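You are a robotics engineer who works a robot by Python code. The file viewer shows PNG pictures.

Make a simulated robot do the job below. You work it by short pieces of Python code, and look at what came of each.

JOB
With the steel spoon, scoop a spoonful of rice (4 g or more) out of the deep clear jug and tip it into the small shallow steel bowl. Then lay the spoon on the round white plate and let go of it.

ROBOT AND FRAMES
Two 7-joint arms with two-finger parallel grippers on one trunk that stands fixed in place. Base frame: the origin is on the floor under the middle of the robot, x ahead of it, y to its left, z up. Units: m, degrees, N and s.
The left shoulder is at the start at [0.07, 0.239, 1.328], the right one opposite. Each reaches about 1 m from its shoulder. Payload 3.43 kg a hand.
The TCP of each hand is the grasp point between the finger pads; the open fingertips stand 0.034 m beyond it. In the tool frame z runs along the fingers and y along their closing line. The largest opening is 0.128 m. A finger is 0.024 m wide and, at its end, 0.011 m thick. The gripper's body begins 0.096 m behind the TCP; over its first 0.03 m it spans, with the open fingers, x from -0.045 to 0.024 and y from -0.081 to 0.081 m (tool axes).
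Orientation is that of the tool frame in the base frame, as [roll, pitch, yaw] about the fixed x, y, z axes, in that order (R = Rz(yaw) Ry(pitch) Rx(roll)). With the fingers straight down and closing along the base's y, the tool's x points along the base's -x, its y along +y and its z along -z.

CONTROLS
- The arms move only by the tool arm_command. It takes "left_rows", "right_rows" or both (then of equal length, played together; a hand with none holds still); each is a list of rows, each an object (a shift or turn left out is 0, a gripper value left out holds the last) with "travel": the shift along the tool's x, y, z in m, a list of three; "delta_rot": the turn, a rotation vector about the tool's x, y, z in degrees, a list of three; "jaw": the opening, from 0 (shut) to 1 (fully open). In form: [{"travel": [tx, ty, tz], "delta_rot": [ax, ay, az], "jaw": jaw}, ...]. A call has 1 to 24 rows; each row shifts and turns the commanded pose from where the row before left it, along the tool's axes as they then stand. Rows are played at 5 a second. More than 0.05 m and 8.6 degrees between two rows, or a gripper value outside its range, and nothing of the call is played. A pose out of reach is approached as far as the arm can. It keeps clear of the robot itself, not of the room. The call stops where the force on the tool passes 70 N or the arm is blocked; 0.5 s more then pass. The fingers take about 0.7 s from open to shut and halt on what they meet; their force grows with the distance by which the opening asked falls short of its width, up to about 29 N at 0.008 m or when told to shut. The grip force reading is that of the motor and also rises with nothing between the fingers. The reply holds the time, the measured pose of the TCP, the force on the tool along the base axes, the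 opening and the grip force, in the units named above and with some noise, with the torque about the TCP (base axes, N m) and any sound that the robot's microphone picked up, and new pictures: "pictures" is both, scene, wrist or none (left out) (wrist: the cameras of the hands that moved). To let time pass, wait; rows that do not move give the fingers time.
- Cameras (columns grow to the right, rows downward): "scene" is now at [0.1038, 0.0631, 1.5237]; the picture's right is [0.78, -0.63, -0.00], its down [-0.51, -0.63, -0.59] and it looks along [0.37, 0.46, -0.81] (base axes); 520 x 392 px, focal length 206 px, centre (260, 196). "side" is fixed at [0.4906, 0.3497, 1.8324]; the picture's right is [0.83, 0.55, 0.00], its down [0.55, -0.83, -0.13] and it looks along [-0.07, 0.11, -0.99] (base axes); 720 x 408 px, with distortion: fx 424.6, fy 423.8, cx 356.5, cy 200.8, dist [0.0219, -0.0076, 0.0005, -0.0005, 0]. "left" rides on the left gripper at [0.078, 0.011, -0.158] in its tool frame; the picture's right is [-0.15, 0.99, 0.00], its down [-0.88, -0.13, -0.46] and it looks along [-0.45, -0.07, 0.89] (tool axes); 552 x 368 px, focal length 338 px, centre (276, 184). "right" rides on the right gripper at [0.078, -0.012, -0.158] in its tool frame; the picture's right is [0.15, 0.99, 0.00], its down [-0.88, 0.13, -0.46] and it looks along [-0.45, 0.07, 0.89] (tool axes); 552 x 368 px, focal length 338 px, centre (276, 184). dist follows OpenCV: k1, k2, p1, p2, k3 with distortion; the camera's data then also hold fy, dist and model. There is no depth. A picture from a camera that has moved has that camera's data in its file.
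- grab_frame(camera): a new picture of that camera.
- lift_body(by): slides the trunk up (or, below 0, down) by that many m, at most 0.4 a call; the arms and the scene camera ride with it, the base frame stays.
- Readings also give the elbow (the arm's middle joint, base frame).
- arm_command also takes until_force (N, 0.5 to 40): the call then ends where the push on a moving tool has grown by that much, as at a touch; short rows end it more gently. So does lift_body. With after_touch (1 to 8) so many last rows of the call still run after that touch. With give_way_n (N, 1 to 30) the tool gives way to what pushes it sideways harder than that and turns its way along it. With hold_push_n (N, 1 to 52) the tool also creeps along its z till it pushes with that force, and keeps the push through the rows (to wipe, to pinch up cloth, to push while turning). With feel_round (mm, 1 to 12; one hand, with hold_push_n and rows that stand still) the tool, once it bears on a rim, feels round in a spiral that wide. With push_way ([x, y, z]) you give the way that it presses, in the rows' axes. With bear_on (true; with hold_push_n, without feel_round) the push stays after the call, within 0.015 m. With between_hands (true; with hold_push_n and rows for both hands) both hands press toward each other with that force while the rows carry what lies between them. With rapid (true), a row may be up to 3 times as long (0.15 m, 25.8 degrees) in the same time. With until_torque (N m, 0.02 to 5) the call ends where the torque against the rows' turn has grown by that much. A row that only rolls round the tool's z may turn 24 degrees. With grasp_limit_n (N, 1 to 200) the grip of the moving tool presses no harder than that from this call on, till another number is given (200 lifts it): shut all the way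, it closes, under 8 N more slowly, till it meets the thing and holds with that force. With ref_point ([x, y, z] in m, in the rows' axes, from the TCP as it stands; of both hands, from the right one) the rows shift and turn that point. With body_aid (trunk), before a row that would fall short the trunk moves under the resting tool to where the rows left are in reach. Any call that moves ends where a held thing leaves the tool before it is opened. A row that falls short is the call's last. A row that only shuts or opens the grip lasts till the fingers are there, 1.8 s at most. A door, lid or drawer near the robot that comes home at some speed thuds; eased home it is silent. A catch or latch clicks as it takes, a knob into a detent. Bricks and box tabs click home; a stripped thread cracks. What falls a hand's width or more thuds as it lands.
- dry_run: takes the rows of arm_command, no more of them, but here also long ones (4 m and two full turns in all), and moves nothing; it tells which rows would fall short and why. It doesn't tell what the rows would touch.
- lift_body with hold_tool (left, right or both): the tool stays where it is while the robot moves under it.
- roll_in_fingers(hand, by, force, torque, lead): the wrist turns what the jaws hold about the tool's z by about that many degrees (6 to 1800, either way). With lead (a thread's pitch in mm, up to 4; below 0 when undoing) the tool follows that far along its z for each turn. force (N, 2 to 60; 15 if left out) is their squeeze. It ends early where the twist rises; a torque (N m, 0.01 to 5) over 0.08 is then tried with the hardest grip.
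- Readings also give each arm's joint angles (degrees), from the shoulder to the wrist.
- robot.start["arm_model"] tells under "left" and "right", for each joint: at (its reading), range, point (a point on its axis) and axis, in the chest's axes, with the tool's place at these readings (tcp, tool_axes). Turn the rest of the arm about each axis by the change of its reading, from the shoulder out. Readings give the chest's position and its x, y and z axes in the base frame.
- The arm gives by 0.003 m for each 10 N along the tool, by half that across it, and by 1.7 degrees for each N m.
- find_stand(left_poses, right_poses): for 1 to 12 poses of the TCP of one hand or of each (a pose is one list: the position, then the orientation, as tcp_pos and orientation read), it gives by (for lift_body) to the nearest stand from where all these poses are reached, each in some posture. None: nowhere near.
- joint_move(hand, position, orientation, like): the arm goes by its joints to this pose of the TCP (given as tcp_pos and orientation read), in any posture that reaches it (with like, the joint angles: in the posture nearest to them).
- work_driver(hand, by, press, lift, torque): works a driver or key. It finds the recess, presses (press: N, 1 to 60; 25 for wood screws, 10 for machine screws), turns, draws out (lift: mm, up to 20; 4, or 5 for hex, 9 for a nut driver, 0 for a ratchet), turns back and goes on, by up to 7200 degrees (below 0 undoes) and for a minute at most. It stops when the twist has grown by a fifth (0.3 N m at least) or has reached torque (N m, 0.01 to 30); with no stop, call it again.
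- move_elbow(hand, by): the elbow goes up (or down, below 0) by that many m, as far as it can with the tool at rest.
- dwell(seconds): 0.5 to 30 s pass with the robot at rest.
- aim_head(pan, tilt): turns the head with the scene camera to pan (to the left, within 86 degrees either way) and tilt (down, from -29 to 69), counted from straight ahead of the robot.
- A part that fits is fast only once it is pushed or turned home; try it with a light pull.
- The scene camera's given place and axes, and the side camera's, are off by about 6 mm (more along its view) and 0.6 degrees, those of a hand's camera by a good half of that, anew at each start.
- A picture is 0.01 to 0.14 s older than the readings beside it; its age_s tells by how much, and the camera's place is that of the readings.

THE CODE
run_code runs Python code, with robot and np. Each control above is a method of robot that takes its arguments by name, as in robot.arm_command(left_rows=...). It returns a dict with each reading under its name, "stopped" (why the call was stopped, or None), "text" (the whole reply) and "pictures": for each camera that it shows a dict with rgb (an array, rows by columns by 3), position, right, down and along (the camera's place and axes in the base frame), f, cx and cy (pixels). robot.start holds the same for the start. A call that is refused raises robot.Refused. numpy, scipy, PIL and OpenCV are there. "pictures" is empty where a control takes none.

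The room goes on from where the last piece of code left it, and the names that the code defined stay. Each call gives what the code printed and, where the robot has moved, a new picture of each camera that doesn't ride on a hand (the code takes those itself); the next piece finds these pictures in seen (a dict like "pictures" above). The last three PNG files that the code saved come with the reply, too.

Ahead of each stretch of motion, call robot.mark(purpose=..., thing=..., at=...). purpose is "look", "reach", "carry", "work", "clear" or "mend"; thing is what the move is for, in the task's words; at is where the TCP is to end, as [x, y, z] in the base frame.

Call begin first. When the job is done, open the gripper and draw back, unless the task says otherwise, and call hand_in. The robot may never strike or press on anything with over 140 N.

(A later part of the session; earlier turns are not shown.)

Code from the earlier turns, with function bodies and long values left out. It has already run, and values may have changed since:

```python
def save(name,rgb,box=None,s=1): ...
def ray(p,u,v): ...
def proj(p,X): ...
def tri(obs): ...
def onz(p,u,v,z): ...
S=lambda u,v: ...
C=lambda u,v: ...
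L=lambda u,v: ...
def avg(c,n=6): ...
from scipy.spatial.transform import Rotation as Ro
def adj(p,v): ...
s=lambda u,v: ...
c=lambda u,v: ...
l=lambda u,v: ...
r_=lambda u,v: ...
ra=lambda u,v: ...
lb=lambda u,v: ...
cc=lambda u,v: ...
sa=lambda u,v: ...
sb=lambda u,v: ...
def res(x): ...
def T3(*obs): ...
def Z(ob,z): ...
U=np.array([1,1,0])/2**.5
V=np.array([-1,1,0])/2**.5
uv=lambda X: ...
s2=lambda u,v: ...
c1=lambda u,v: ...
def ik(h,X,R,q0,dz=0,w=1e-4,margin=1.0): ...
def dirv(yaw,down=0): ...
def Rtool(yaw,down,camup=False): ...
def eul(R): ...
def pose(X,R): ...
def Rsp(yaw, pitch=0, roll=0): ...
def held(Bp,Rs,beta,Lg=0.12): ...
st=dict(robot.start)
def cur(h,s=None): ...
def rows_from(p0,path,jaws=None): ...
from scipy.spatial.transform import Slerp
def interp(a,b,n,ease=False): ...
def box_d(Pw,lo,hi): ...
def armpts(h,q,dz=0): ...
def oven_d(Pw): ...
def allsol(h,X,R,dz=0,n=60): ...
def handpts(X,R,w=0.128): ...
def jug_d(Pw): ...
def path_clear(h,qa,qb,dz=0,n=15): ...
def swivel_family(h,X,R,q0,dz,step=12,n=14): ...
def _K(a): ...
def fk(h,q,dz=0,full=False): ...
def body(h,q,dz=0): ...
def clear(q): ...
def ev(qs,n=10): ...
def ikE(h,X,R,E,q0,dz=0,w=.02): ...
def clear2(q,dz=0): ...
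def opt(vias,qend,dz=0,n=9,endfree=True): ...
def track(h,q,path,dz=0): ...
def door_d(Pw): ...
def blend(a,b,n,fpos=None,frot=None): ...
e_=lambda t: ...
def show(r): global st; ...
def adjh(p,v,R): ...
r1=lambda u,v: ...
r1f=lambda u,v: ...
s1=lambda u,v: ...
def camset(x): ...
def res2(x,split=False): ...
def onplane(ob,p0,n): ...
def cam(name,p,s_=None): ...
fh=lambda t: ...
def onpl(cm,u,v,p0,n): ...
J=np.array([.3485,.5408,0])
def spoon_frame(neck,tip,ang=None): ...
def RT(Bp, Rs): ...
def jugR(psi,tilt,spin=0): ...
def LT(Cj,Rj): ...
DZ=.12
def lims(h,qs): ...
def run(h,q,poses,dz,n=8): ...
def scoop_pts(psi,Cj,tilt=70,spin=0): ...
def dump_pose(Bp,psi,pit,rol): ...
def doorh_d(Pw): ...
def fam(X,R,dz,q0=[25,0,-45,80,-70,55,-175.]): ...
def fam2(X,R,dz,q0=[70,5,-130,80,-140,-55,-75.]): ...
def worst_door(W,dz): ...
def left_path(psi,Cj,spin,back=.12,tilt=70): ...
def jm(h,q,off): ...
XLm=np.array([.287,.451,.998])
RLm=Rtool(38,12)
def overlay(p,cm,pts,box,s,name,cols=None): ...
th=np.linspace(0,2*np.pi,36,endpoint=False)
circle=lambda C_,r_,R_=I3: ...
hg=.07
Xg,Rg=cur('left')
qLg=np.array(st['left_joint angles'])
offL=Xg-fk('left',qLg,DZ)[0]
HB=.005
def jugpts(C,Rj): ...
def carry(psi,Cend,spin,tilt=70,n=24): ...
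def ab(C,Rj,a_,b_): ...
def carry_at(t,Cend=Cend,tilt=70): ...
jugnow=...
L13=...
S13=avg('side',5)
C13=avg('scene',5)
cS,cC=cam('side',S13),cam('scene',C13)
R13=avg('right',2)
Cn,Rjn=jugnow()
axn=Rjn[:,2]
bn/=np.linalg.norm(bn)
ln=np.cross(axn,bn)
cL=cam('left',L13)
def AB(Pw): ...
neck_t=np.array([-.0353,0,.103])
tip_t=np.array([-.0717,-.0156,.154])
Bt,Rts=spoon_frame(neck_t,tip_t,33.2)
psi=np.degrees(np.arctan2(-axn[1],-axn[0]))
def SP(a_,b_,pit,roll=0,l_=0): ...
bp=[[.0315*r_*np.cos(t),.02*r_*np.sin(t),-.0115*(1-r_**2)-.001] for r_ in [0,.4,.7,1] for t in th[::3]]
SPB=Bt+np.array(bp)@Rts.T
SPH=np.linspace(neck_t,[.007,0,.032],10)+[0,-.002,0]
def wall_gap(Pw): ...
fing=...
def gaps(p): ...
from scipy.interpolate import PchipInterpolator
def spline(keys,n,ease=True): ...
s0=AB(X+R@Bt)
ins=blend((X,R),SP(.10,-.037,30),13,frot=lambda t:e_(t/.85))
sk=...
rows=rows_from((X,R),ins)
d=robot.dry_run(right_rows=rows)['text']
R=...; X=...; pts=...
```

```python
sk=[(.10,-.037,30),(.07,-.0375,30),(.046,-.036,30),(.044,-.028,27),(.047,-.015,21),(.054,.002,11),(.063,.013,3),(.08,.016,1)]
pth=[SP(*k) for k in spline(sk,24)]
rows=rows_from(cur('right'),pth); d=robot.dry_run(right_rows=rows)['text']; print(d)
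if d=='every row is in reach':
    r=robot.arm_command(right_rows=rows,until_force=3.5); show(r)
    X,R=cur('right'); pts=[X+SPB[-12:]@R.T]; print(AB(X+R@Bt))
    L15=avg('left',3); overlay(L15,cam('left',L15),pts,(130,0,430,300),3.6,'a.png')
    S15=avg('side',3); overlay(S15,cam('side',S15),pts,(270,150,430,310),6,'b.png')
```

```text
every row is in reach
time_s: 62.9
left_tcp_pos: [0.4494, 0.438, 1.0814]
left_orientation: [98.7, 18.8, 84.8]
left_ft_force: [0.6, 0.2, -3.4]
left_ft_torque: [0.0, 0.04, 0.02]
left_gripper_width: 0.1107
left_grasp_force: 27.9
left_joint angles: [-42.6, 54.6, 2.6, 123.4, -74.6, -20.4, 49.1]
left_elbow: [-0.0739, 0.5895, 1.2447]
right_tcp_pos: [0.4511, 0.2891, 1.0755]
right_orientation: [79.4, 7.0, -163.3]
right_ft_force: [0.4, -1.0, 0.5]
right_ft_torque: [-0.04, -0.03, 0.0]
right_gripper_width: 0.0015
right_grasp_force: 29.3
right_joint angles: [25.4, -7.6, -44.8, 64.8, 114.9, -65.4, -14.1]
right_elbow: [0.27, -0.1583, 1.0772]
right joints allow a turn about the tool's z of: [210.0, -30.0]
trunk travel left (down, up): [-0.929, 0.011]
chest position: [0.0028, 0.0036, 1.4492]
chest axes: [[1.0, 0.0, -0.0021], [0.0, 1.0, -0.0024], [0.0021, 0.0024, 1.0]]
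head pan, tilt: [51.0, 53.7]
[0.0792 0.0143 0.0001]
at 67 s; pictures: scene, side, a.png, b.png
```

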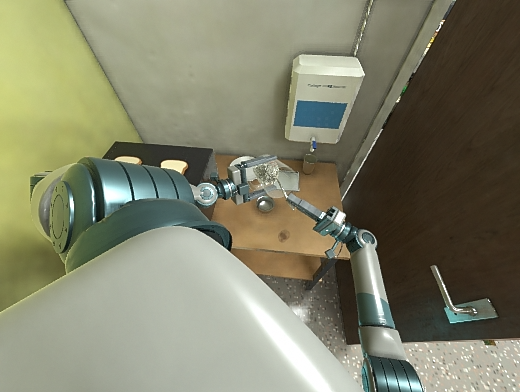

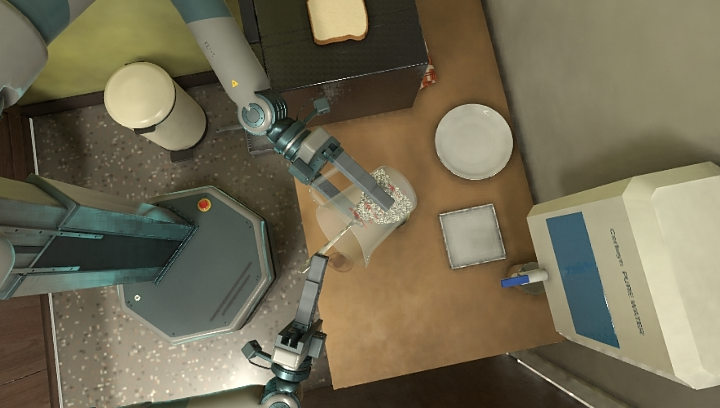

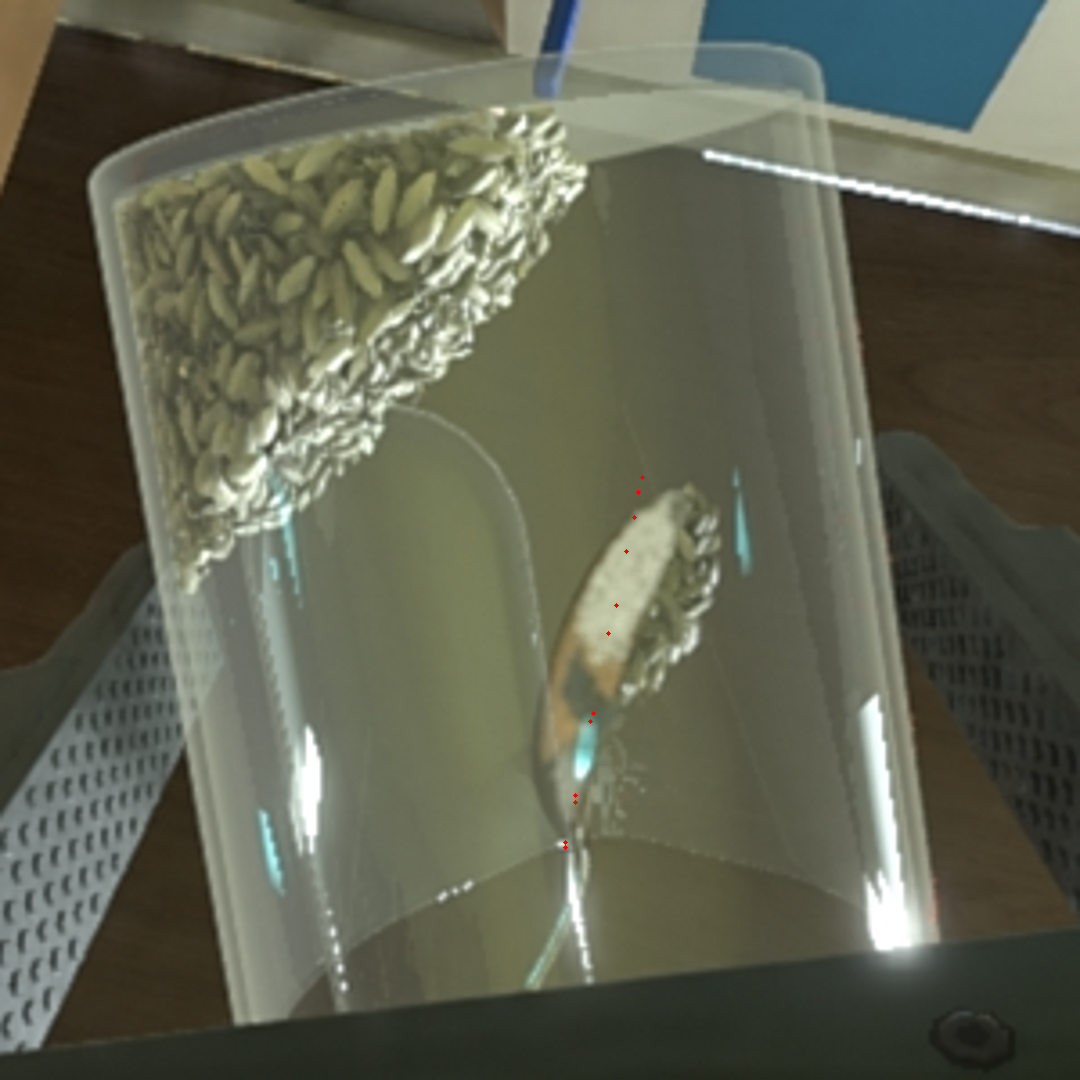

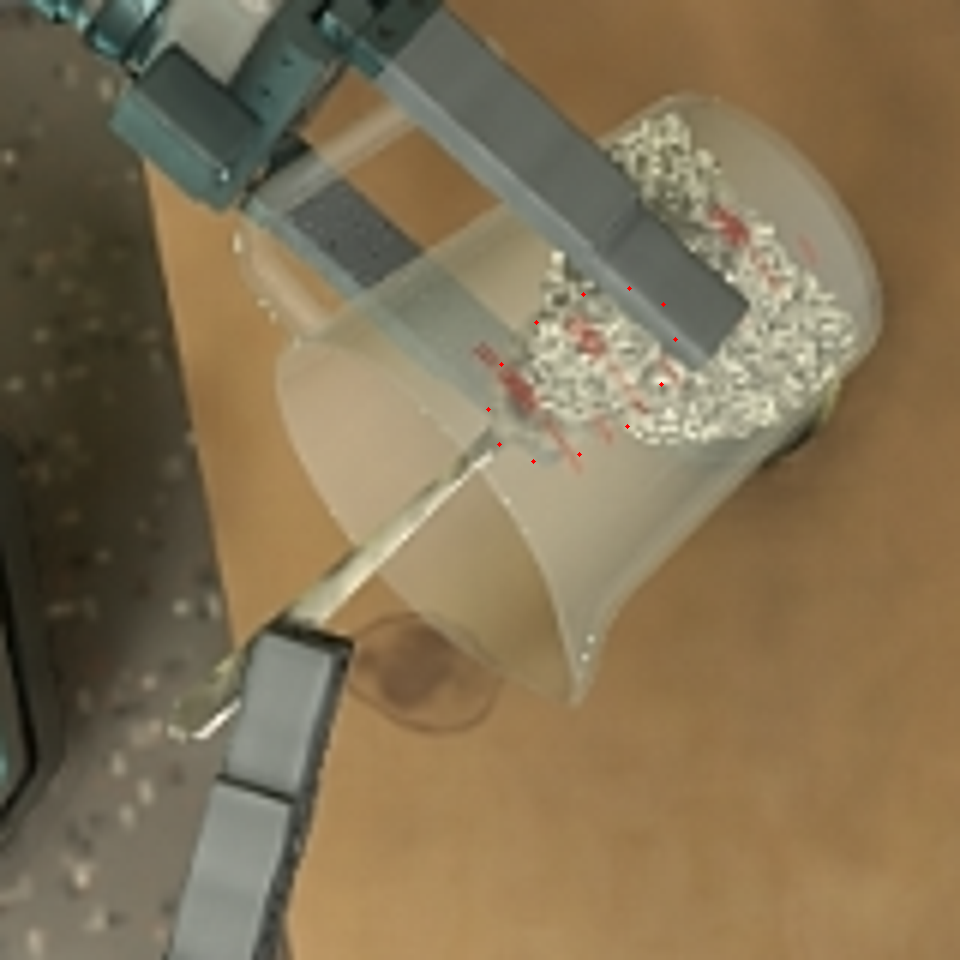

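```python
neck_t=np.array([-.0353,.001,.103]); tip_t=np.array([-.0717,-.0100,.154])
Bt,Rts=spoon_frame(neck_t,tip_t,33.2); SPB=Bt+np.array(bp)@Rts.T
X,R=cur('right'); s0=AB(X+R@Bt); p0=Ro.from_matrix(R@Rts).as_euler('ZYX',degrees=True); print(s0,p0)
n=24; pth=[]
for i in range(1,n+1):
    t=i/n; a_=s0[0]+(.21-s0[0])*(.12*t+.88*e_((t-.3)/.7))
    roll=p0[2]*(1-e_(t/.3))+(4.5*np.sin(2*np.pi*i/10) if i<=10 else 0)
    pth.append(SP(a_,s0[1]+(.008-s0[1])*e_((t-.3)/.7),p0[1]+(-1.5-p0[1])*e_(t),roll))
print(np.min([gaps(p) for p in pth],0))
rows=rows_from((X,R),pth); d=robot.dry_run(right_rows=rows)['text']; print(d)
if d=='every row is in reach':
    robot.mark(purpose='carry',thing='spoonful of rice',at=[float(v) for v in pth[-1][0]])
    r=robot.arm_command(right_rows=rows); show(r)
    X,R=cur('right'); pts=[X+SPB[-12:]@R.T]; print(AB(X+R@Bt))
    S16=avg('side',4); overlay(S16,cam('side',S16),pts,(250,200,370,320),9,'a.png')
    C16=avg('scene',4); save('b.png',C16['rgb'],box=(250,160,340,235),s=12)
```

```text
[0.081  0.0171 0.0001] [74.1429 -2.7229 -0.1148]
[0.023 0.033 0.025]
every row is in reach
time_s: 77.0
left_tcp_pos: [0.4495, 0.4381, 1.0814]
left_orientation: [98.7, 18.8, 84.8]
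left_ft_force: [-0.1, 0.1, -2.7]
left_ft_torque: [-0.02, 0.04, -0.03]
left_gripper_width: 0.1107
left_grasp_force: 29.0
left_joint angles: [-42.5, 54.4, 2.7, 123.2, -74.9, -20.2, 49.4]
left_elbow: [-0.075, 0.5904, 1.2439]
right_tcp_pos: [0.4162, 0.1675, 1.1152]
right_orientation: [80.0, 6.2, -162.9]
right_ft_force: [-1.3, 0.4, -0.7]
right_ft_torque: [-0.11, 0.03, -0.03]
right_gripper_width: 0.0015
right_grasp_force: 28.9
right_joint angles: [19.4, 8.2, -43.2, 90.3, 116.0, -63.9, -1.4]
right_elbow: [0.2355, -0.2767, 1.0562]
right joints allow a turn about the tool's z of: [200.0, -170.0]
trunk travel left (down, up): [-0.929, 0.011]
chest position: [0.0037, 0.0022, 1.4496]
chest axes: [[1.0, 0.0, -0.002], [0.0, 1.0, -0.0019], [0.002, 0.0019, 1.0]]
head pan, tilt: [51.0, 53.7]
[0.2125 0.0094 0.0012]
at 82 s; pictures: scene, side, a.png, b.png
```

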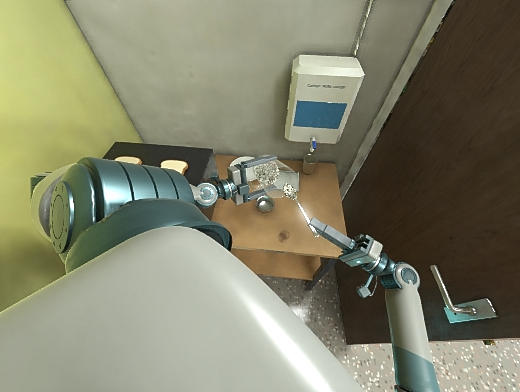

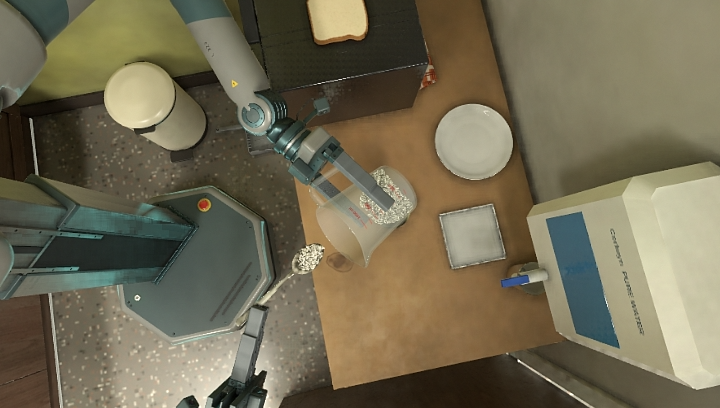

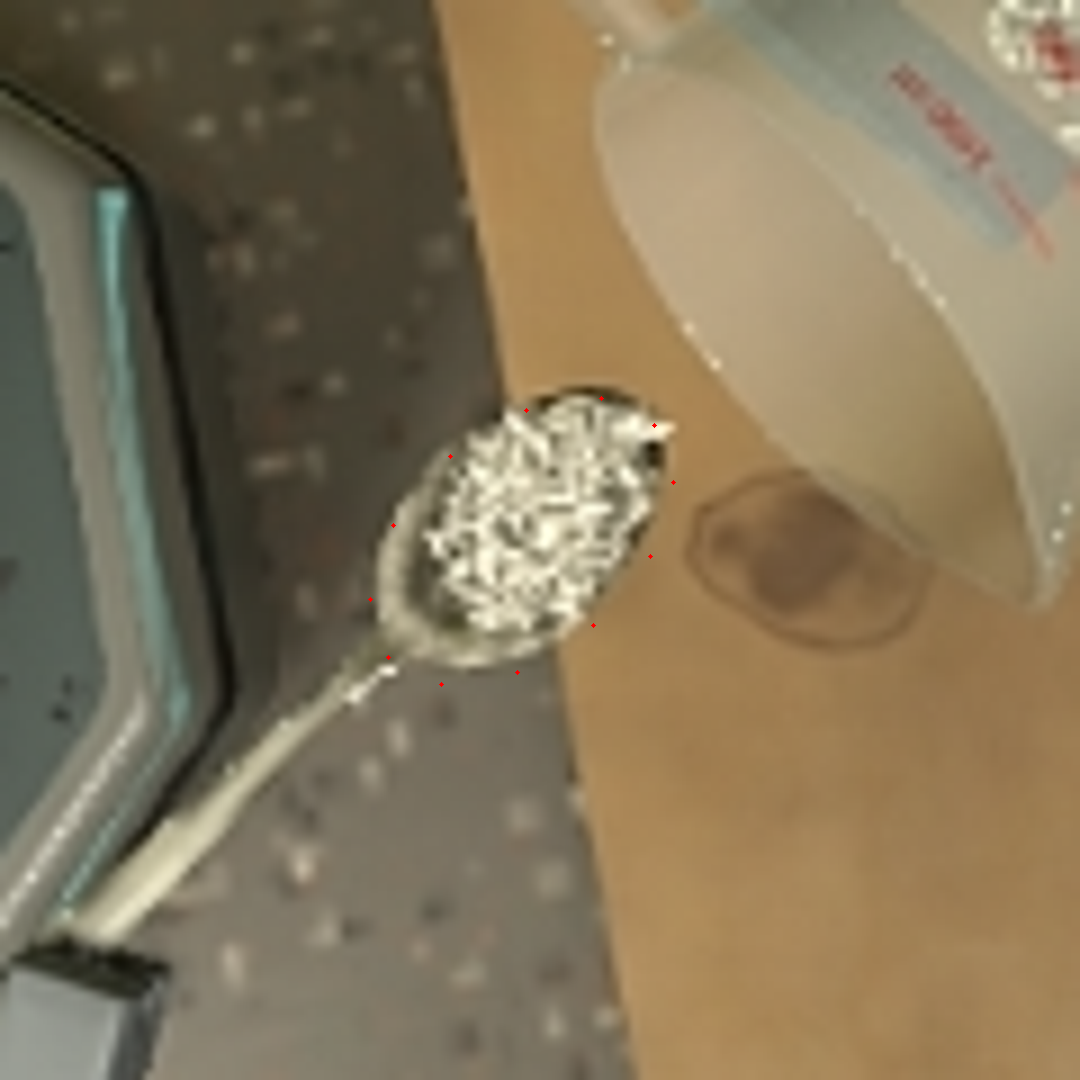

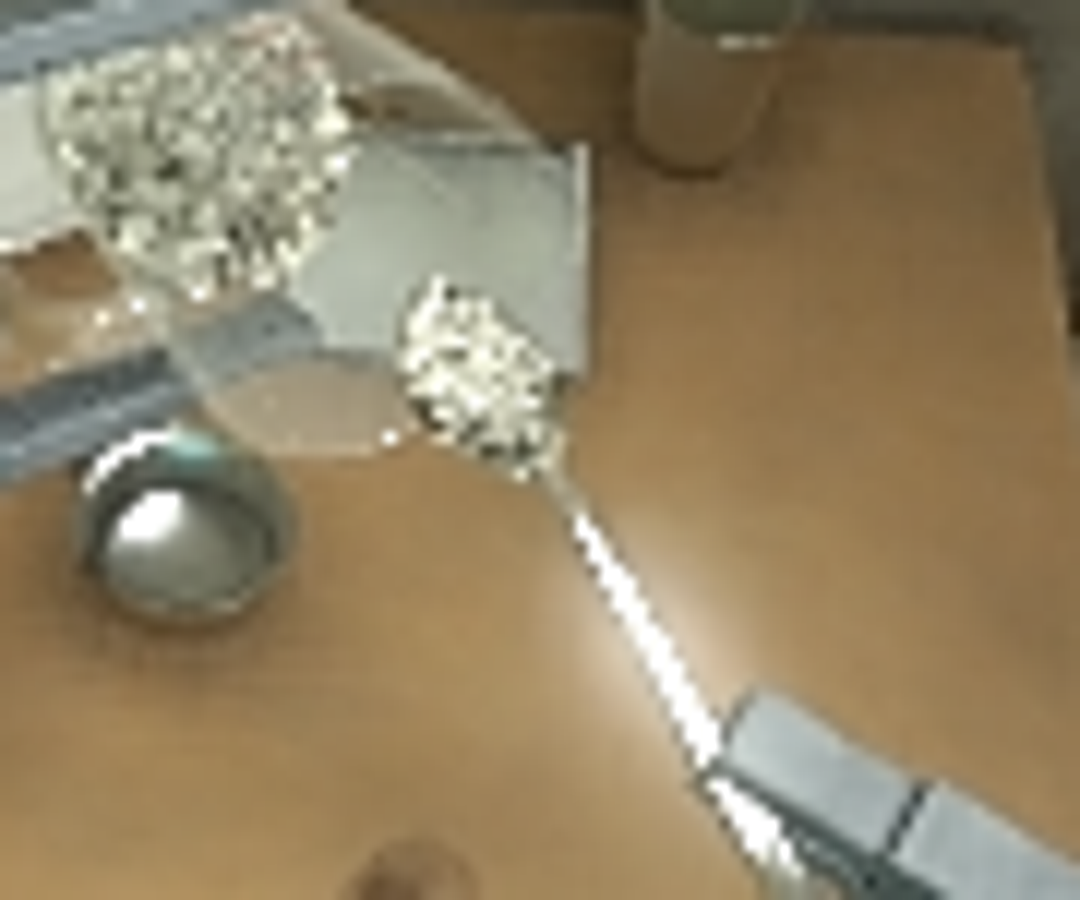

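```python
Pl=np.array([.5809,.7658,.7669])
def Lh(head,down): return Rtool(head,down)@Ro.from_euler('z',90,degrees=True).as_matrix()
def rep(nm,h,qs,dz):
    bs=[body(h,q,dz) for q in qs]
    print(nm,np.round(qs[-1]),'lim',lims(h,qs),'E',np.round(bs[-1][4][3],2),'oven arm %.3f hand %.3f jug arm %.3f hand %.3f'%(min(oven_d(b[3]) for b in bs),min(oven_d(b[2]) for b in bs),min(jug_d(b[3]) for b in bs),min(jug_d(b[2]) for b in bs)))
def go(h,q,pth,dz,off):
    o=track(h,q,[(X-off,R) for X,R in pth],dz); e=max(e for _,e in o)
    if e>1e-3: print('  !! err',e)
    return [a for a,_ in o]
def left_up(WL,n=24):
    out_=[]; sl=Slerp([0,1],Ro.from_matrix([Rg,WL[1]])); P1=Xg-.075*U
    for t in np.arange(1,n+1)/n:
        X=Xg+(P1-Xg)*e_(t/.27); X=X+np.r_[(WL[0]-P1)[:2]*e_((t-.42)/.58),(WL[0]-P1)[2]*e_((t-.12)/.8)]
        out_.append((X,sl(float(np.clip((t-.38)/.62,0,1)*.6+.4*e_((t-.38)/.62))).as_matrix()))
    return out_
dzd=0.0
for WL in [(np.array([.41,.49,1.17]),Lh(-10,35)),(np.array([.42,.50,1.18]),Lh(0,40))]:
    pth=left_up(WL); qs=go('left',qLg,pth,DZ,offL); rep('up','left',qs,DZ); print('  step',max(np.linalg.norm(r_['delta_rot']) for r_ in rows_from((Xg,Rg),pth)))
    rep('sunk','left',qs[-1:],dzd)
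    a=(WL[0]+[0,0,dzd-DZ],WL[1])
    Hh=(np.array([.54,.34,1.06]),Lh(-25,48))
    qs=go('left',qs[-1],interp(a,Hh,10),dzd,offL); rep('handover','left',qs,dzd)
    for head,down in [(65,50),(55,58)]:
        Rp=Lh(head,down); Xp=Pl+[0,0,.008]-.028*Rp[:,2]
        pth=blend(Hh,(Xp,Rp),20,fpos=lambda t:np.array([e_(t/.85),e_(t/.85),e_((t-.3)/.7)]),frot=lambda t:e_(t/.7))
        q2=go('left',qs[-1],pth,dzd,offL); rep('plate%d'%head,'left',q2,dzd)
```

```text
up [-66.  59.  48. 137.  48. -32. -67.] lim [ 0. 27. 99.  4. 62. 72. 45.] E [-0.1   0.62  1.35] oven arm 0.137 hand 0.000 jug arm 0.151 hand 0.006
  step 9.791106054872094
sunk [-66.  59.  48. 137.  48. -32. -67.] lim [  0.  82.  99.   7. 116.  83. 105.] E [-0.1   0.62  1.23] oven arm 0.171 hand 0.067 jug arm 0.292 hand 0.067
handover [-66. 104.  44. 132.  44. -37. -37.] lim [  0.  43. 100.   6. 119.  77. 110.] E [0.19 0.65 1.36] oven arm 0.178 hand 0.084 jug arm 0.294 hand 0.071
  !! err 0.42016004742666485
plate65 [-66. 136.  -0.  78.  35. -28.  73.] lim [  0.  11. 101.  11. 118.  49.  99.] E [0.36 0.54 1.42] oven arm 0.236 hand 0.101 jug arm 0.232 hand 0.107
  !! err 0.38414777951423695
plate55 [-66. 132.  -0.  74.  32. -14.  63.] lim [  0.  15.  99.  12. 110.  56. 109.] E [0.34 0.56 1.41] oven arm 0.203 hand 0.072 jug arm 0.245 hand 0.106
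  !! err 0.0011857383270191273
up [-66.  65.  50. 141.  38. -45. -47.] lim [ 0. 27. 97.  0. 62. 70. 45.] E [-0.07  0.64  1.36] oven arm 0.142 hand 0.017 jug arm 0.151 hand 0.006
  step 9.478723096827853
sunk [-66.  65.  50. 141.  38. -45. -47.] lim [  0.  82.  97.   3. 126.  70. 125.] E [-0.07  0.64  1.24] oven arm 0.199 hand 0.096 jug arm 0.315 hand 0.078
handover [-66. 104.  45. 132.  44. -38. -37.] lim [  0.  43.  98.   3. 120.  70. 127.] E [0.19 0.65 1.36] oven arm 0.204 hand 0.110 jug arm 0.316 hand 0.080
  !! err 0.4201600474266688
plate65 [-66. 136.  -0.  78.  35. -28.  73.] lim [  0.  11. 101.  11. 118.  49.  99.] E [0.36 0.54 1.42] oven arm 0.236 hand 0.101 jug arm 0.232 hand 0.107
  !! err 0.38414777951423773
plate55 [-66. 132.  -0.  74.  32. -14.  63.] lim [  0.  15.  98.  12. 110.  56. 109.] E [0.34 0.56 1.41] oven arm 0.203 hand 0.072 jug arm 0.245 hand 0.106
at 82 s; pictures: none, as the robot has not moved
```

```python
Xr,Rr=cur('right'); RPn=np.r_[handpts(Xr,Rr,.002),Xr+SPB[-12:]@Rr.T]
Xup=np.array([.285,.462,1.0]); Rup=Rtool(40,12)
qup=go('left',qLg,interp((Xg,Rg),(Xg-.075*U,Rg),4)+interp((Xg-.075*U,Rg),(Xup,Rup),8),DZ,offL)[-1]; print(np.round(qup))
for WL in [(np.array([.47,.57,1.17]),Lh(0,50)),(np.array([.47,.55,1.17]),Lh(-15,50)),(np.array([.48,.58,1.17]),Lh(15,50))]:
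  for E in [[.08,.66,1.38]]:
    qw,e,a_=ikE('left',WL[0]-offL,WL[1],np.array(E),np.array([0,78,-10,115,60,-60,-50.]),DZ)
    qs=[qup+(qw-qup)*t for t in np.linspace(0,1,25)]; rep('jm','left',qs,DZ)
    print('   spoon gap',round(min(np.linalg.norm(body('left',q,DZ)[2][:,None]-RPn[None],axis=2).min() for q in qs),3),'tcp dev',np.round([body('left',q,DZ)[0] for q in qs[::6]],2).tolist())
    a=(WL[0]+[0,0,dzd-DZ],WL[1]); Hh=(np.array([.51,.41,1.0]),Lh(-25,48))
    qs=go('left',qw,interp(a,Hh,10),dzd,offL); rep('  handover','left',qs,dzd)
    for head,down in [(65,50),(55,58)]:
        Rp=Lh(head,down); Xp=Pl+[0,0,.008]-.028*Rp[:,2]
        pth=blend(Hh,(Xp,Rp),20,fpos=lambda t:np.array([e_(t/.85),e_(t/.85),e_((t-.3)/.7)]),frot=lambda t:e_(t/.7))
        q2=go('left',qs[-1],pth,dzd,offL); rep('  plate%d'%head,'left',q2,dzd)
```

```text
[-47.   5.   9. 127. -71. -35.  88.]
jm [-64.  74.  54. 124.  60. -48. -62.] lim [ 2. 28. 93. 17. 93. 67. 84.] E [-0.01  0.66  1.39] oven arm 0.097 hand 0.000 jug arm 0.253 hand 0.048
   spoon gap 0.159 tcp dev [[0.28, 0.46, 1.0], [0.28, 0.58, 1.01], [0.32, 0.65, 1.05], [0.39, 0.65, 1.11], [0.47, 0.57, 1.17]]
  handover [-65.  95.  35. 127.  44. -28. -50.] lim [  1.  52.  95.  17. 104.  69. 110.] E [0.13 0.67 1.33] oven arm 0.210 hand 0.101 jug arm 0.273 hand 0.070
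  !! err 0.42017968471259104
  plate65 [-66. 136.  -0.  78.  35. -28.  73.] lim [  0.  11. 111.  17. 121.  58.  99.] E [0.36 0.54 1.42] oven arm 0.216 hand 0.096 jug arm 0.218 hand 0.077
  !! err 0.3841605013367256
  plate55 [-66. 132.  -0.  74.  32. -14.  63.] lim [  0.  15. 108.  17. 116.  65. 109.] E [0.34 0.56 1.41] oven arm 0.200 hand 0.072 jug arm 0.230 hand 0.077
jm [-64.  74.  54. 121.  76. -45. -87.] lim [ 2. 28. 93. 17. 88. 70. 84.] E [-0.01  0.66  1.39] oven arm 0.092 hand 0.000 jug arm 0.250 hand 0.029
   spoon gap 0.159 tcp dev [[0.28, 0.46, 1.0], [0.27, 0.58, 0.99], [0.31, 0.65, 1.03], [0.39, 0.64, 1.09], [0.47, 0.55, 1.17]]
  handover [-65.  95.  35. 127.  44. -28. -50.] lim [ 1. 52. 94. 17. 89. 72. 87.] E [0.13 0.67 1.33] oven arm 0.210 hand 0.099 jug arm 0.273 hand 0.071
  !! err 0.420179684712588
  plate65 [-66. 136.  -0.  78.  35. -28.  73.] lim [  0.  11. 111.  17. 121.  58.  99.] E [0.36 0.54 1.42] oven arm 0.216 hand 0.096 jug arm 0.218 hand 0.077
  !! err 0.3841605013367237
  plate55 [-66. 132.  -0.  74.  32. -14.  63.] lim [  0.  15. 109.  17. 116.  65. 109.] E [0.34 0.56 1.41] oven arm 0.200 hand 0.072 jug arm 0.230 hand 0.077
jm [-59.  77.  47. 126.  47. -57. -37.] lim [  7.  28. 100.  17.  93.  58.  84.] E [0.02 0.66 1.39] oven arm 0.099 hand 0.000 jug arm 0.249 hand 0.062
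   spoon gap 0.159 tcp dev [[0.28, 0.46, 1.0], [0.29, 0.58, 1.02], [0.34, 0.65, 1.06], [0.41, 0.65, 1.12], [0.48, 0.58, 1.17]]
  handover [-62.  95.  32. 127.  44. -28. -49.] lim [  4.  52. 101.  16. 117.  61. 123.] E [0.13 0.67 1.33] oven arm 0.212 hand 0.117 jug arm 0.273 hand 0.072
  !! err 0.42017968471259265
  plate65 [-66. 136.  -0.  78.  35. -28.  73.] lim [  0.  11. 112.  17. 121.  58.  99.] E [0.36 0.54 1.42] oven arm 0.217 hand 0.096 jug arm 0.218 hand 0.077
  !! err 0.3841605013367257
  plate55 [-66. 132.  -0.  74.  32. -14.  63.] lim [  0.  15. 111.  17. 116.  65. 109.] E [0.34 0.56 1.41] oven arm 0.200 hand 0.072 jug arm 0.230 hand 0.077
at 82 s; pictures: none, as the robot has not moved
```

```python
cands=[]
for WL in [(np.array([.49,.50,1.17]),Lh(-20,55)),(np.array([.48,.52,1.20]),Lh(-25,60)),(np.array([.50,.52,1.20]),Lh(-10,55)),(np.array([.46,.50,1.2]),Lh(-30,70))]:
    for q1 in [0,20]:
        qw,e,a_=ik('left',WL[0]-offL,WL[1],np.array([q1,80,-q1,118,70,-55,-75.]),DZ)
        qs=[qup+(qw-qup)*t for t in np.linspace(0,1,25)]; rep('jm','left',qs,DZ)
        print('   spoon gap',round(min(np.linalg.norm(body('left',q,DZ)[2][:,None]-RPn[None],axis=2).min() for q in qs),3),np.round([body('left',q,DZ)[0] for q in qs[::6]],2).tolist())
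        cands.append((WL,qw))
WL,qw=cands[1]
a=(WL[0]+[0,0,dzd-DZ],WL[1]); Hh=(np.array([.51,.41,1.0]),Lh(-25,48))
qs=go('left',qw,interp(a,Hh,10),dzd,offL); rep('  handover','left',qs,dzd)
for head,down in [(65,50),(55,58)]:
    Rp=Lh(head,down); Xp=Pl+[0,0,.008]-.028*Rp[:,2]
    pth=blend(Hh,(Xp,Rp),20,fpos=lambda t:np.array([e_(t/.85),e_(t/.85),e_((t-.3)/.7)]),frot=lambda t:e_(t/.7))
    q2=go('left',qs[-1],pth,dzd,offL); rep('  plate%d'%head,'left',q2,dzd)
```

```text
jm [  5. 103. -31. 123.  75. -27. -72.] lim [ 19.  28. 116.  17.  89.  80.  84.] E [0.09 0.66 1.53] oven arm 0.120 hand 0.035 jug arm 0.218 hand 0.077
   spoon gap 0.035 [[0.28, 0.46, 1.0], [0.43, 0.41, 1.01], [0.5, 0.37, 1.03], [0.51, 0.41, 1.08], [0.49, 0.5, 1.17]]
jm [ 17. 100. -40. 123.  76. -31. -74.] lim [ 19.  28. 107.  17.  88.  80.  84.] E [0.08 0.67 1.5 ] oven arm 0.120 hand 0.035 jug arm 0.222 hand 0.079
   spoon gap 0.013 [[0.28, 0.46, 1.0], [0.45, 0.39, 1.01], [0.52, 0.35, 1.04], [0.53, 0.39, 1.08], [0.49, 0.5, 1.17]]
jm [ 12. 105. -33. 119.  95. -35. -94.] lim [ 19.  28. 114.  17.  69.  80.  78.] E [0.08 0.66 1.54] oven arm 0.116 hand 0.035 jug arm 0.214 hand 0.073
   spoon gap 0.044 [[0.28, 0.46, 1.0], [0.44, 0.41, 1.0], [0.51, 0.38, 1.02], [0.51, 0.43, 1.08], [0.48, 0.52, 1.2]]
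jm [ 22. 102. -39. 119.  93. -40. -93.] lim [ 19.  28. 108.  17.  71.  75.  79.] E [0.07 0.66 1.52] oven arm 0.116 hand 0.035 jug arm 0.218 hand 0.076
   spoon gap 0.024 [[0.28, 0.46, 1.0], [0.45, 0.4, 1.0], [0.53, 0.37, 1.03], [0.53, 0.42, 1.09], [0.48, 0.52, 1.2]]
jm [  9. 104. -31. 123.  71. -33. -58.] lim [ 19.  28. 116.  17.  93.  80.  84.] E [0.08 0.66 1.54] oven arm 0.121 hand 0.035 jug arm 0.220 hand 0.078
   spoon gap 0.027 [[0.28, 0.46, 1.0], [0.44, 0.41, 1.02], [0.52, 0.38, 1.05], [0.53, 0.43, 1.1], [0.5, 0.52, 1.2]]
jm [ 20. 101. -38. 123.  71. -37. -61.] lim [ 19.  28. 109.  17.  93.  78.  84.] E [0.07 0.66 1.51] oven arm 0.120 hand 0.035 jug arm 0.224 hand 0.080
   spoon gap 0.004 [[0.28, 0.46, 1.0], [0.45, 0.4, 1.02], [0.54, 0.36, 1.06], [0.55, 0.41, 1.11], [0.5, 0.52, 1.2]]
jm [  8. 101. -22. 121.  94. -53. -92.] lim [ 19.  28. 125.  17.  70.  62.  80.] E [0.09 0.66 1.52] oven arm 0.119 hand 0.035 jug arm 0.216 hand 0.078
   spoon gap 0.056 [[0.28, 0.46, 1.0], [0.43, 0.44, 1.0], [0.51, 0.43, 1.02], [0.51, 0.45, 1.08], [0.46, 0.5, 1.2]]
jm [ 19.  97. -29. 121.  92. -58. -92.] lim [ 19.  28. 118.  17.  72.  57.  80.] E [0.08 0.67 1.49] oven arm 0.118 hand 0.035 jug arm 0.219 hand 0.078
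   spoon gap 0.031 [[0.28, 0.46, 1.0], [0.44, 0.43, 1.0], [0.53, 0.4, 1.03], [0.53, 0.44, 1.09], [0.46, 0.5, 1.2]]
  handover [ 16.  86. -41. 127.  51. -34. -60.] lim [ 82.  48. 106.  17.  91.  81.  99.] E [0.11 0.67 1.28] oven arm 0.205 hand 0.142 jug arm 0.273 hand 0.087
  plate65 [ 24.  56. -38.  68.  21. -60.  -6.] lim [ 80.  60. 106.  17. 114.  39. 114.] E [0.2  0.58 1.1 ] oven arm 0.060 hand 0.055 jug arm 0.115 hand 0.077
  plate55 [ 25.  60. -38.  66.  37. -53. -24.] lim [ 81.  60. 106.  17. 114.  48. 113.] E [0.19 0.6  1.12] oven arm 0.067 hand 0.040 jug arm 0.142 hand 0.077
at 82 s; pictures: none, as the robot has not moved
```

```python
tt=np.linspace(1,0,401); ps_=[LT(*carry_at(t)) for t in tt]
dl_=[0]+[max(np.linalg.norm(b[0]-a[0])/.03,np.degrees(np.linalg.norm(Ro.from_matrix(a[1].T@b[1]).as_rotvec()))/7) for a,b in zip(ps_[:-1],ps_[1:])]
cum=np.cumsum(dl_); print(cum[-1]); cum/=cum[-1]
n=24; u_=np.arange(1,n+1)/n; u_=.45*u_+.55*e_(u_)
pth=[]
for w in u_:
    t=np.interp(w,cum,tt); X,R=LT(*carry_at(t)); pth.append((X+[0,0,.006*e_((1-t)/.5)],R))
rows=rows_from(cur('left'),pth); print(np.round([np.linalg.norm(r_['delta_rot']) for r_ in rows],1),np.round([np.linalg.norm(r_['travel']) for r_ in rows],3))
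Sp=Xr+SPB@Rr.T; gap=min(np.linalg.norm(jugpts(*carry_at(t))[:,None]-Sp[None],axis=2).min() for t in tt[:200:8]); print('gap',gap)
d=robot.dry_run(left_rows=rows)['text']; print(d)
if d=='every row is in reach' and gap>.012:
    robot.mark(purpose='carry',thing='deep clear jug',at=[float(v) for v in Xg])
    r=robot.arm_command(left_rows=rows); show(r)
    print('oven',oven_d(body('left',st['left_joint angles'],DZ)[3]),cur('left')[0]-Xg)
```

```text
17.761087373963317
[2.6 3.3 3.9 4.5 4.9 5.3 5.7 6.  6.2 6.4 6.5 6.6 6.6 6.5 6.4 5.8 4.6 3.6
 2.8 2.1 1.2 0.2 0.  0. ] [0.003 0.001 0.001 0.001 0.001 0.003 0.004 0.006 0.008 0.011 0.013 0.016
 0.019 0.022 0.025 0.027 0.026 0.024 0.023 0.021 0.019 0.017 0.014 0.011]
gap 0.03663329741126443
every row is in reach
time_s: 92.0
left_tcp_pos: [0.3375, 0.5289, 0.829]
left_orientation: [178.8, 79.8, -136.9]
left_ft_force: [0.6, 0.1, -2.8]
left_ft_torque: [0.0, 0.04, -0.02]
left_gripper_width: 0.1106
left_grasp_force: 28.2
left_joint angles: [-28.5, 8.2, 9.4, 87.9, -100.7, -36.6, 125.4]
left_elbow: [-0.1052, 0.3045, 1.0651]
right_tcp_pos: [0.4163, 0.1674, 1.1152]
right_orientation: [80.0, 6.4, -162.9]
right_ft_force: [0.4, -0.1, 0.5]
right_ft_torque: [-0.07, 0.03, 0.01]
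right_gripper_width: 0.0015
right_grasp_force: 29.3
right_joint angles: [19.5, 8.1, -43.2, 90.1, 115.9, -63.9, -1.5]
right_elbow: [0.2335, -0.2782, 1.0562]
left joints allow a turn about the tool's z of: [200.0, -40.0]
trunk travel left (down, up): [-0.929, 0.011]
chest position: [0.003, 0.0011, 1.4486]
chest axes: [[1.0, 0.0, -0.0018], [0.0, 1.0, -0.0011], [0.0018, 0.0011, 1.0]]
head pan, tilt: [51.0, 53.7]
oven 0.1373188329109673 [0.0014 0.     0.0086]
at 92 s; pictures: scene, side
```

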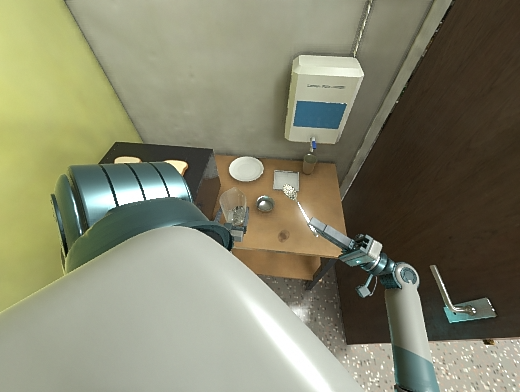

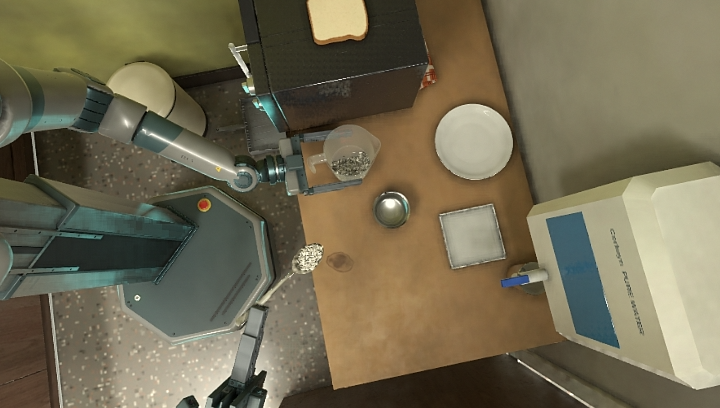

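```python
dn=[float(v) for v in Rg.T@[0,0,-1.]]
rows=[{'travel':[v*s_ for v in dn]} for s_ in [.002,.0015,.001,.001,.001,.001,.001,.001,.001]]
r=robot.arm_command(left_rows=rows,until_force=2.5); show(r); print(cur('left')[0]-Xg)
if r['stopped'] and abs(cur('left')[0][2]-Xg[2])<.004:
    robot.mark(purpose='clear',thing='deep clear jug',at=[float(v) for v in Xup])
    r=robot.arm_command(left_rows=[{'jaw':.9},{'jaw':1.0},{'jaw':1.0}]); show(r)
    L17=avg('left',1); overlay(L17,cam('left',L17),[circle(J+[0,0,.896],.0586),circle(J+[0,0,.749],.051)],(0,0,552,368),2,'a.png')
```

```text
time_s: 98.7
left_tcp_pos: [0.3369, 0.5298, 0.8209]
left_orientation: [178.2, 79.9, -137.1]
left_ft_force: [-0.6, 0.8, -3.2]
left_ft_torque: [-0.01, 0.07, 0.0]
left_gripper_width: 0.1107
left_grasp_force: 28.6
left_joint angles: [-27.9, 8.7, 8.4, 86.0, -102.0, -37.8, 127.4]
left_elbow: [-0.0993, 0.3072, 1.0589]
right_tcp_pos: [0.4162, 0.1674, 1.1152]
right_orientation: [80.0, 6.4, -162.9]
right_ft_force: [-0.2, 0.3, -1.4]
right_ft_torque: [-0.05, 0.04, 0.01]
right_gripper_width: 0.0015
right_grasp_force: 29.0
right_joint angles: [19.5, 8.1, -43.2, 90.1, 115.9, -63.9, -1.5]
right_elbow: [0.2335, -0.2782, 1.0562]
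left joints allow a turn about the tool's z of: [200.0, -40.0]
trunk travel left (down, up): [-0.93, 0.01]
chest position: [0.0028, 0.0011, 1.4485]
chest axes: [[1.0, 0.0, -0.0018], [0.0, 1.0, -0.0011], [0.0018, 0.0011, 1.0]]
head pan, tilt: [51.0, 53.7]
stopped in row 7 (left hand): the force on the tool changed by as much as was asked; the commanded pose now lies on the row's line, as far along as the tool got
[0.0008 0.0009 0.0005]
time_s: 100.2
left_tcp_pos: [0.3365, 0.5299, 0.8231]
left_orientation: [178.2, 80.1, -137.3]
left_ft_force: [-0.3, -0.2, -0.6]
left_mean force: [0.01, 0.13, -0.67]
left_ft_torque: [0.02, 0.01, 0.0]
left_gripper_width: 0.1273
left_grasp_force: 0.0
left_joint angles: [-28.0, 8.7, 8.5, 86.0, -101.9, -37.7, 127.3]
left_elbow: [-0.0993, 0.3072, 1.0589]
right_tcp_pos: [0.4161, 0.1672, 1.1153]
right_orientation: [80.0, 6.4, -162.9]
right_ft_force: [-0.4, -0.5, -1.8]
right_mean force: [0.15, 0.07, -0.47]
right_ft_torque: [-0.12, 0.0, 0.03]
right_gripper_width: 0.0015
right_grasp_force: 28.7
right_joint angles: [19.5, 8.1, -43.2, 90.1, 115.9, -63.9, -1.5]
right_elbow: [0.2335, -0.2782, 1.0562]
left joints allow a turn about the tool's z of: [200.0, -40.0]
trunk travel left (down, up): [-0.93, 0.01]
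chest position: [0.0026, 0.0008, 1.4486]
chest axes: [[1.0, 0.0, -0.0016], [0.0, 1.0, -0.0008], [0.0016, 0.0008, 1.0]]
head pan, tilt: [51.0, 53.7]
at 101 s; pictures: scene, side, a.png
```

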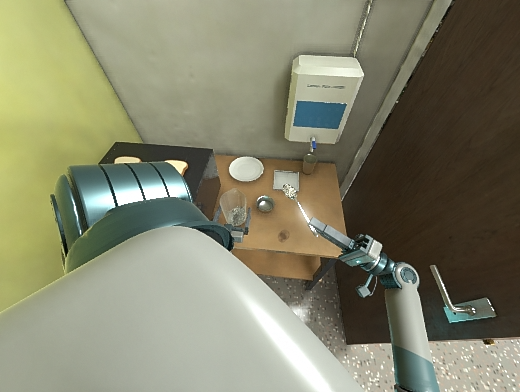

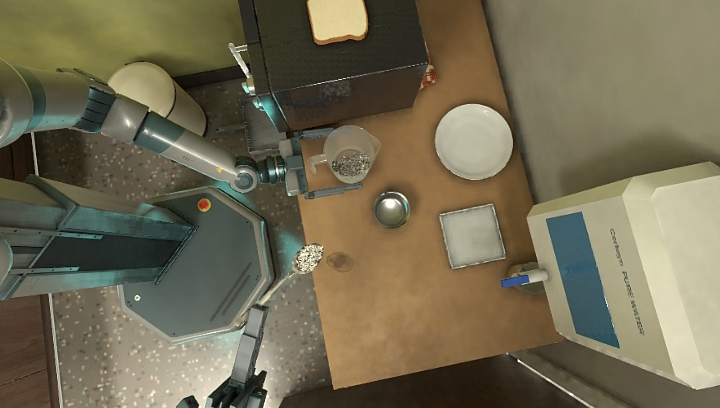

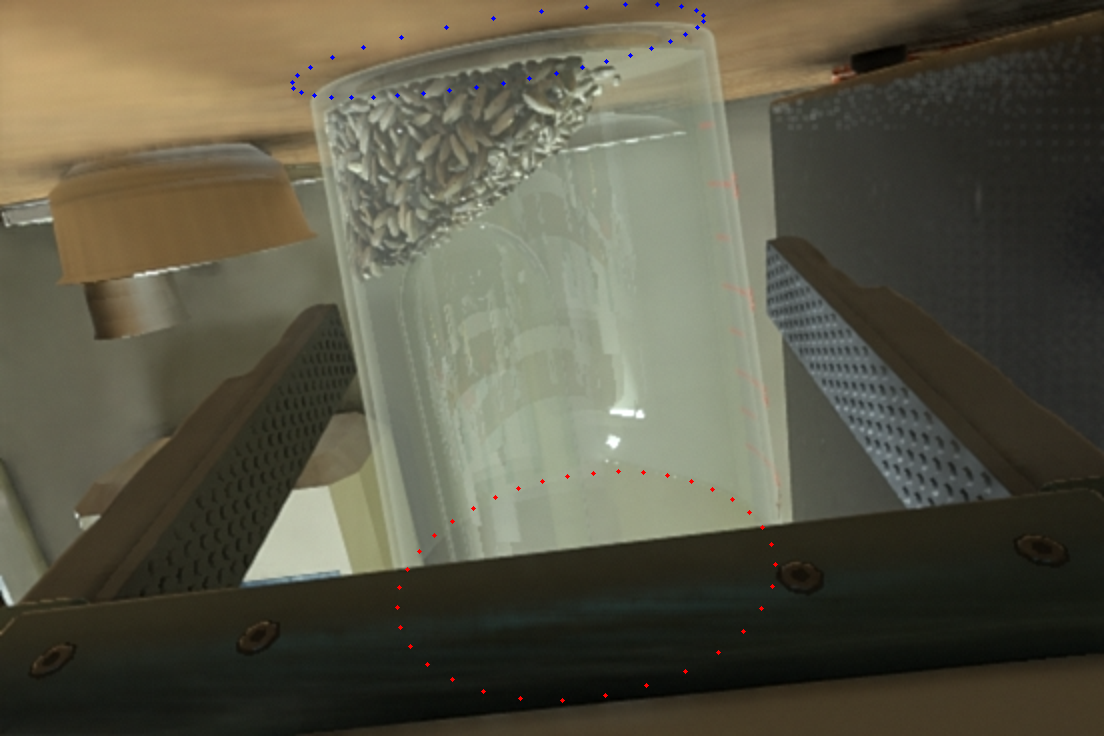

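```python
a=cur('left'); n=13; d_=XLm+[.003,.003,0]-a[0]; pth=[]
for (X,R),t in zip(blend(a,(XLm,RLm),n,frot=lambda t:e_((t-.45)/.55)),np.arange(1,n+1)/n):
    pth.append((a[0]+U*(d_@U)*e_(t/.5)+V*(d_@V)*e_((t-.45)/.55)+[0,0,d_[2]*e_((t-.15)/.85)],R))
print(np.round([jug_d(handpts(*p)) for p in pth],3),np.round([oven_d(handpts(*p)) for p in pth],3))
rows=rows_from(a,pth); d=robot.dry_run(left_rows=rows)['text']; print(d)
if d=='every row is in reach':
    r=robot.arm_command(left_rows=rows); show(r)
    q_=np.array(st['left_joint angles']); qw=np.array([12,85,-9,114,87,-94,15.])
    qs=[q_+(qw-q_)*t for t in np.linspace(0,1,25)]; rep('jm','left',qs,DZ)
    gap=min(np.linalg.norm(body('left',q,DZ)[2][:,None]-RPn[None],axis=2).min() for q in qs); print('spoon gap',gap,fk('left',qw,DZ)[0])
    cl=np.min([clear2(q,DZ)[1] for q in qs],0); print(cl)
    if gap>.05 and cl[:4].min()>.025:
        robot.mark(purpose='clear',thing='deep clear jug',at=[float(v) for v in fk('left',qw,DZ)[0]+offL])
        jm('left',qw,offL)
```

```text
[0.005 0.009 0.012 0.019 0.028 0.033 0.031 0.031 0.037 0.051 0.064 0.074
 0.078] [0.027 0.027 0.027 0.027 0.029 0.03  0.031 0.032 0.035 0.037 0.038 0.039
 0.04 ]
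every row is in reach
time_s: 108.9
left_tcp_pos: [0.2892, 0.454, 0.9979]
left_orientation: [-178.6, 78.2, -140.4]
left_ft_force: [0.3, 0.7, 0.4]
left_ft_torque: [-0.01, 0.02, -0.03]
left_gripper_width: 0.1273
left_grasp_force: 0.1
left_joint angles: [-46.4, 2.9, 10.6, 126.4, -72.4, -30.7, 88.3]
left_elbow: [-0.2169, 0.2667, 1.1298]
right_tcp_pos: [0.4162, 0.167, 1.1154]
right_orientation: [80.0, 6.4, -162.9]
right_ft_force: [0.1, 0.0, -0.8]
right_ft_torque: [-0.05, 0.01, 0.0]
right_gripper_width: 0.0015
right_grasp_force: 28.7
right_joint angles: [19.5, 8.1, -43.2, 90.0, 116.0, -64.0, -1.6]
right_elbow: [0.2335, -0.2782, 1.0562]
left joints allow a turn about the tool's z of: [280.0, -60.0]
trunk travel left (down, up): [-0.93, 0.01]
chest position: [0.0023, 0.0016, 1.4499]
chest axes: [[1.0, 0.0, -0.0011], [0.0, 1.0, -0.0006], [0.0011, 0.0006, 1.0]]
head pan, tilt: [51.0, 53.7]
jm [ 12.  85.  -9. 114.  87. -94.  15.] lim [ 20.  26. 136.  18.  77.  21.  84.] E [0.11 0.67 1.41] oven arm 0.107 hand 0.039 jug arm 0.202 hand 0.043
spoon gap 0.06821780983470895 [0.4305 0.5528 1.2023]
[0.0649 0.057  0.0389 0.0426 0.1753 0.035 ]
time_s: 114.1
left_tcp_pos: [0.4319, 0.5536, 1.2003]
left_orientation: [-179.4, 0.9, 170.4]
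left_ft_force: [0.7, -0.1, 0.3]
left_ft_torque: [0.01, 0.01, 0.02]
left_gripper_width: 0.1273
left_grasp_force: 0.1
left_joint angles: [12.1, 87.0, -11.2, 114.7, 87.8, -91.1, 15.6]
left_elbow: [0.1074, 0.6658, 1.4292]
right_tcp_pos: [0.4159, 0.1674, 1.1152]
right_orientation: [80.0, 6.4, -162.9]
right_ft_force: [0.4, 0.1, -0.2]
right_ft_torque: [-0.09, -0.02, 0.0]
right_gripper_width: 0.0015
right_grasp_force: 29.0
right_joint angles: [19.3, 8.3, -43.2, 90.4, 116.0, -63.9, -1.6]
right_elbow: [0.2359, -0.2768, 1.0555]
trunk travel left (down, up): [-0.93, 0.01]
chest position: [0.0039, 0.0034, 1.4493]
chest axes: [[1.0, 0.0, -0.0024], [0.0, 1.0, -0.0021], [0.0024, 0.0021, 1.0]]
head pan, tilt: [51.0, 53.7]
at 114 s; pictures: scene, side
```

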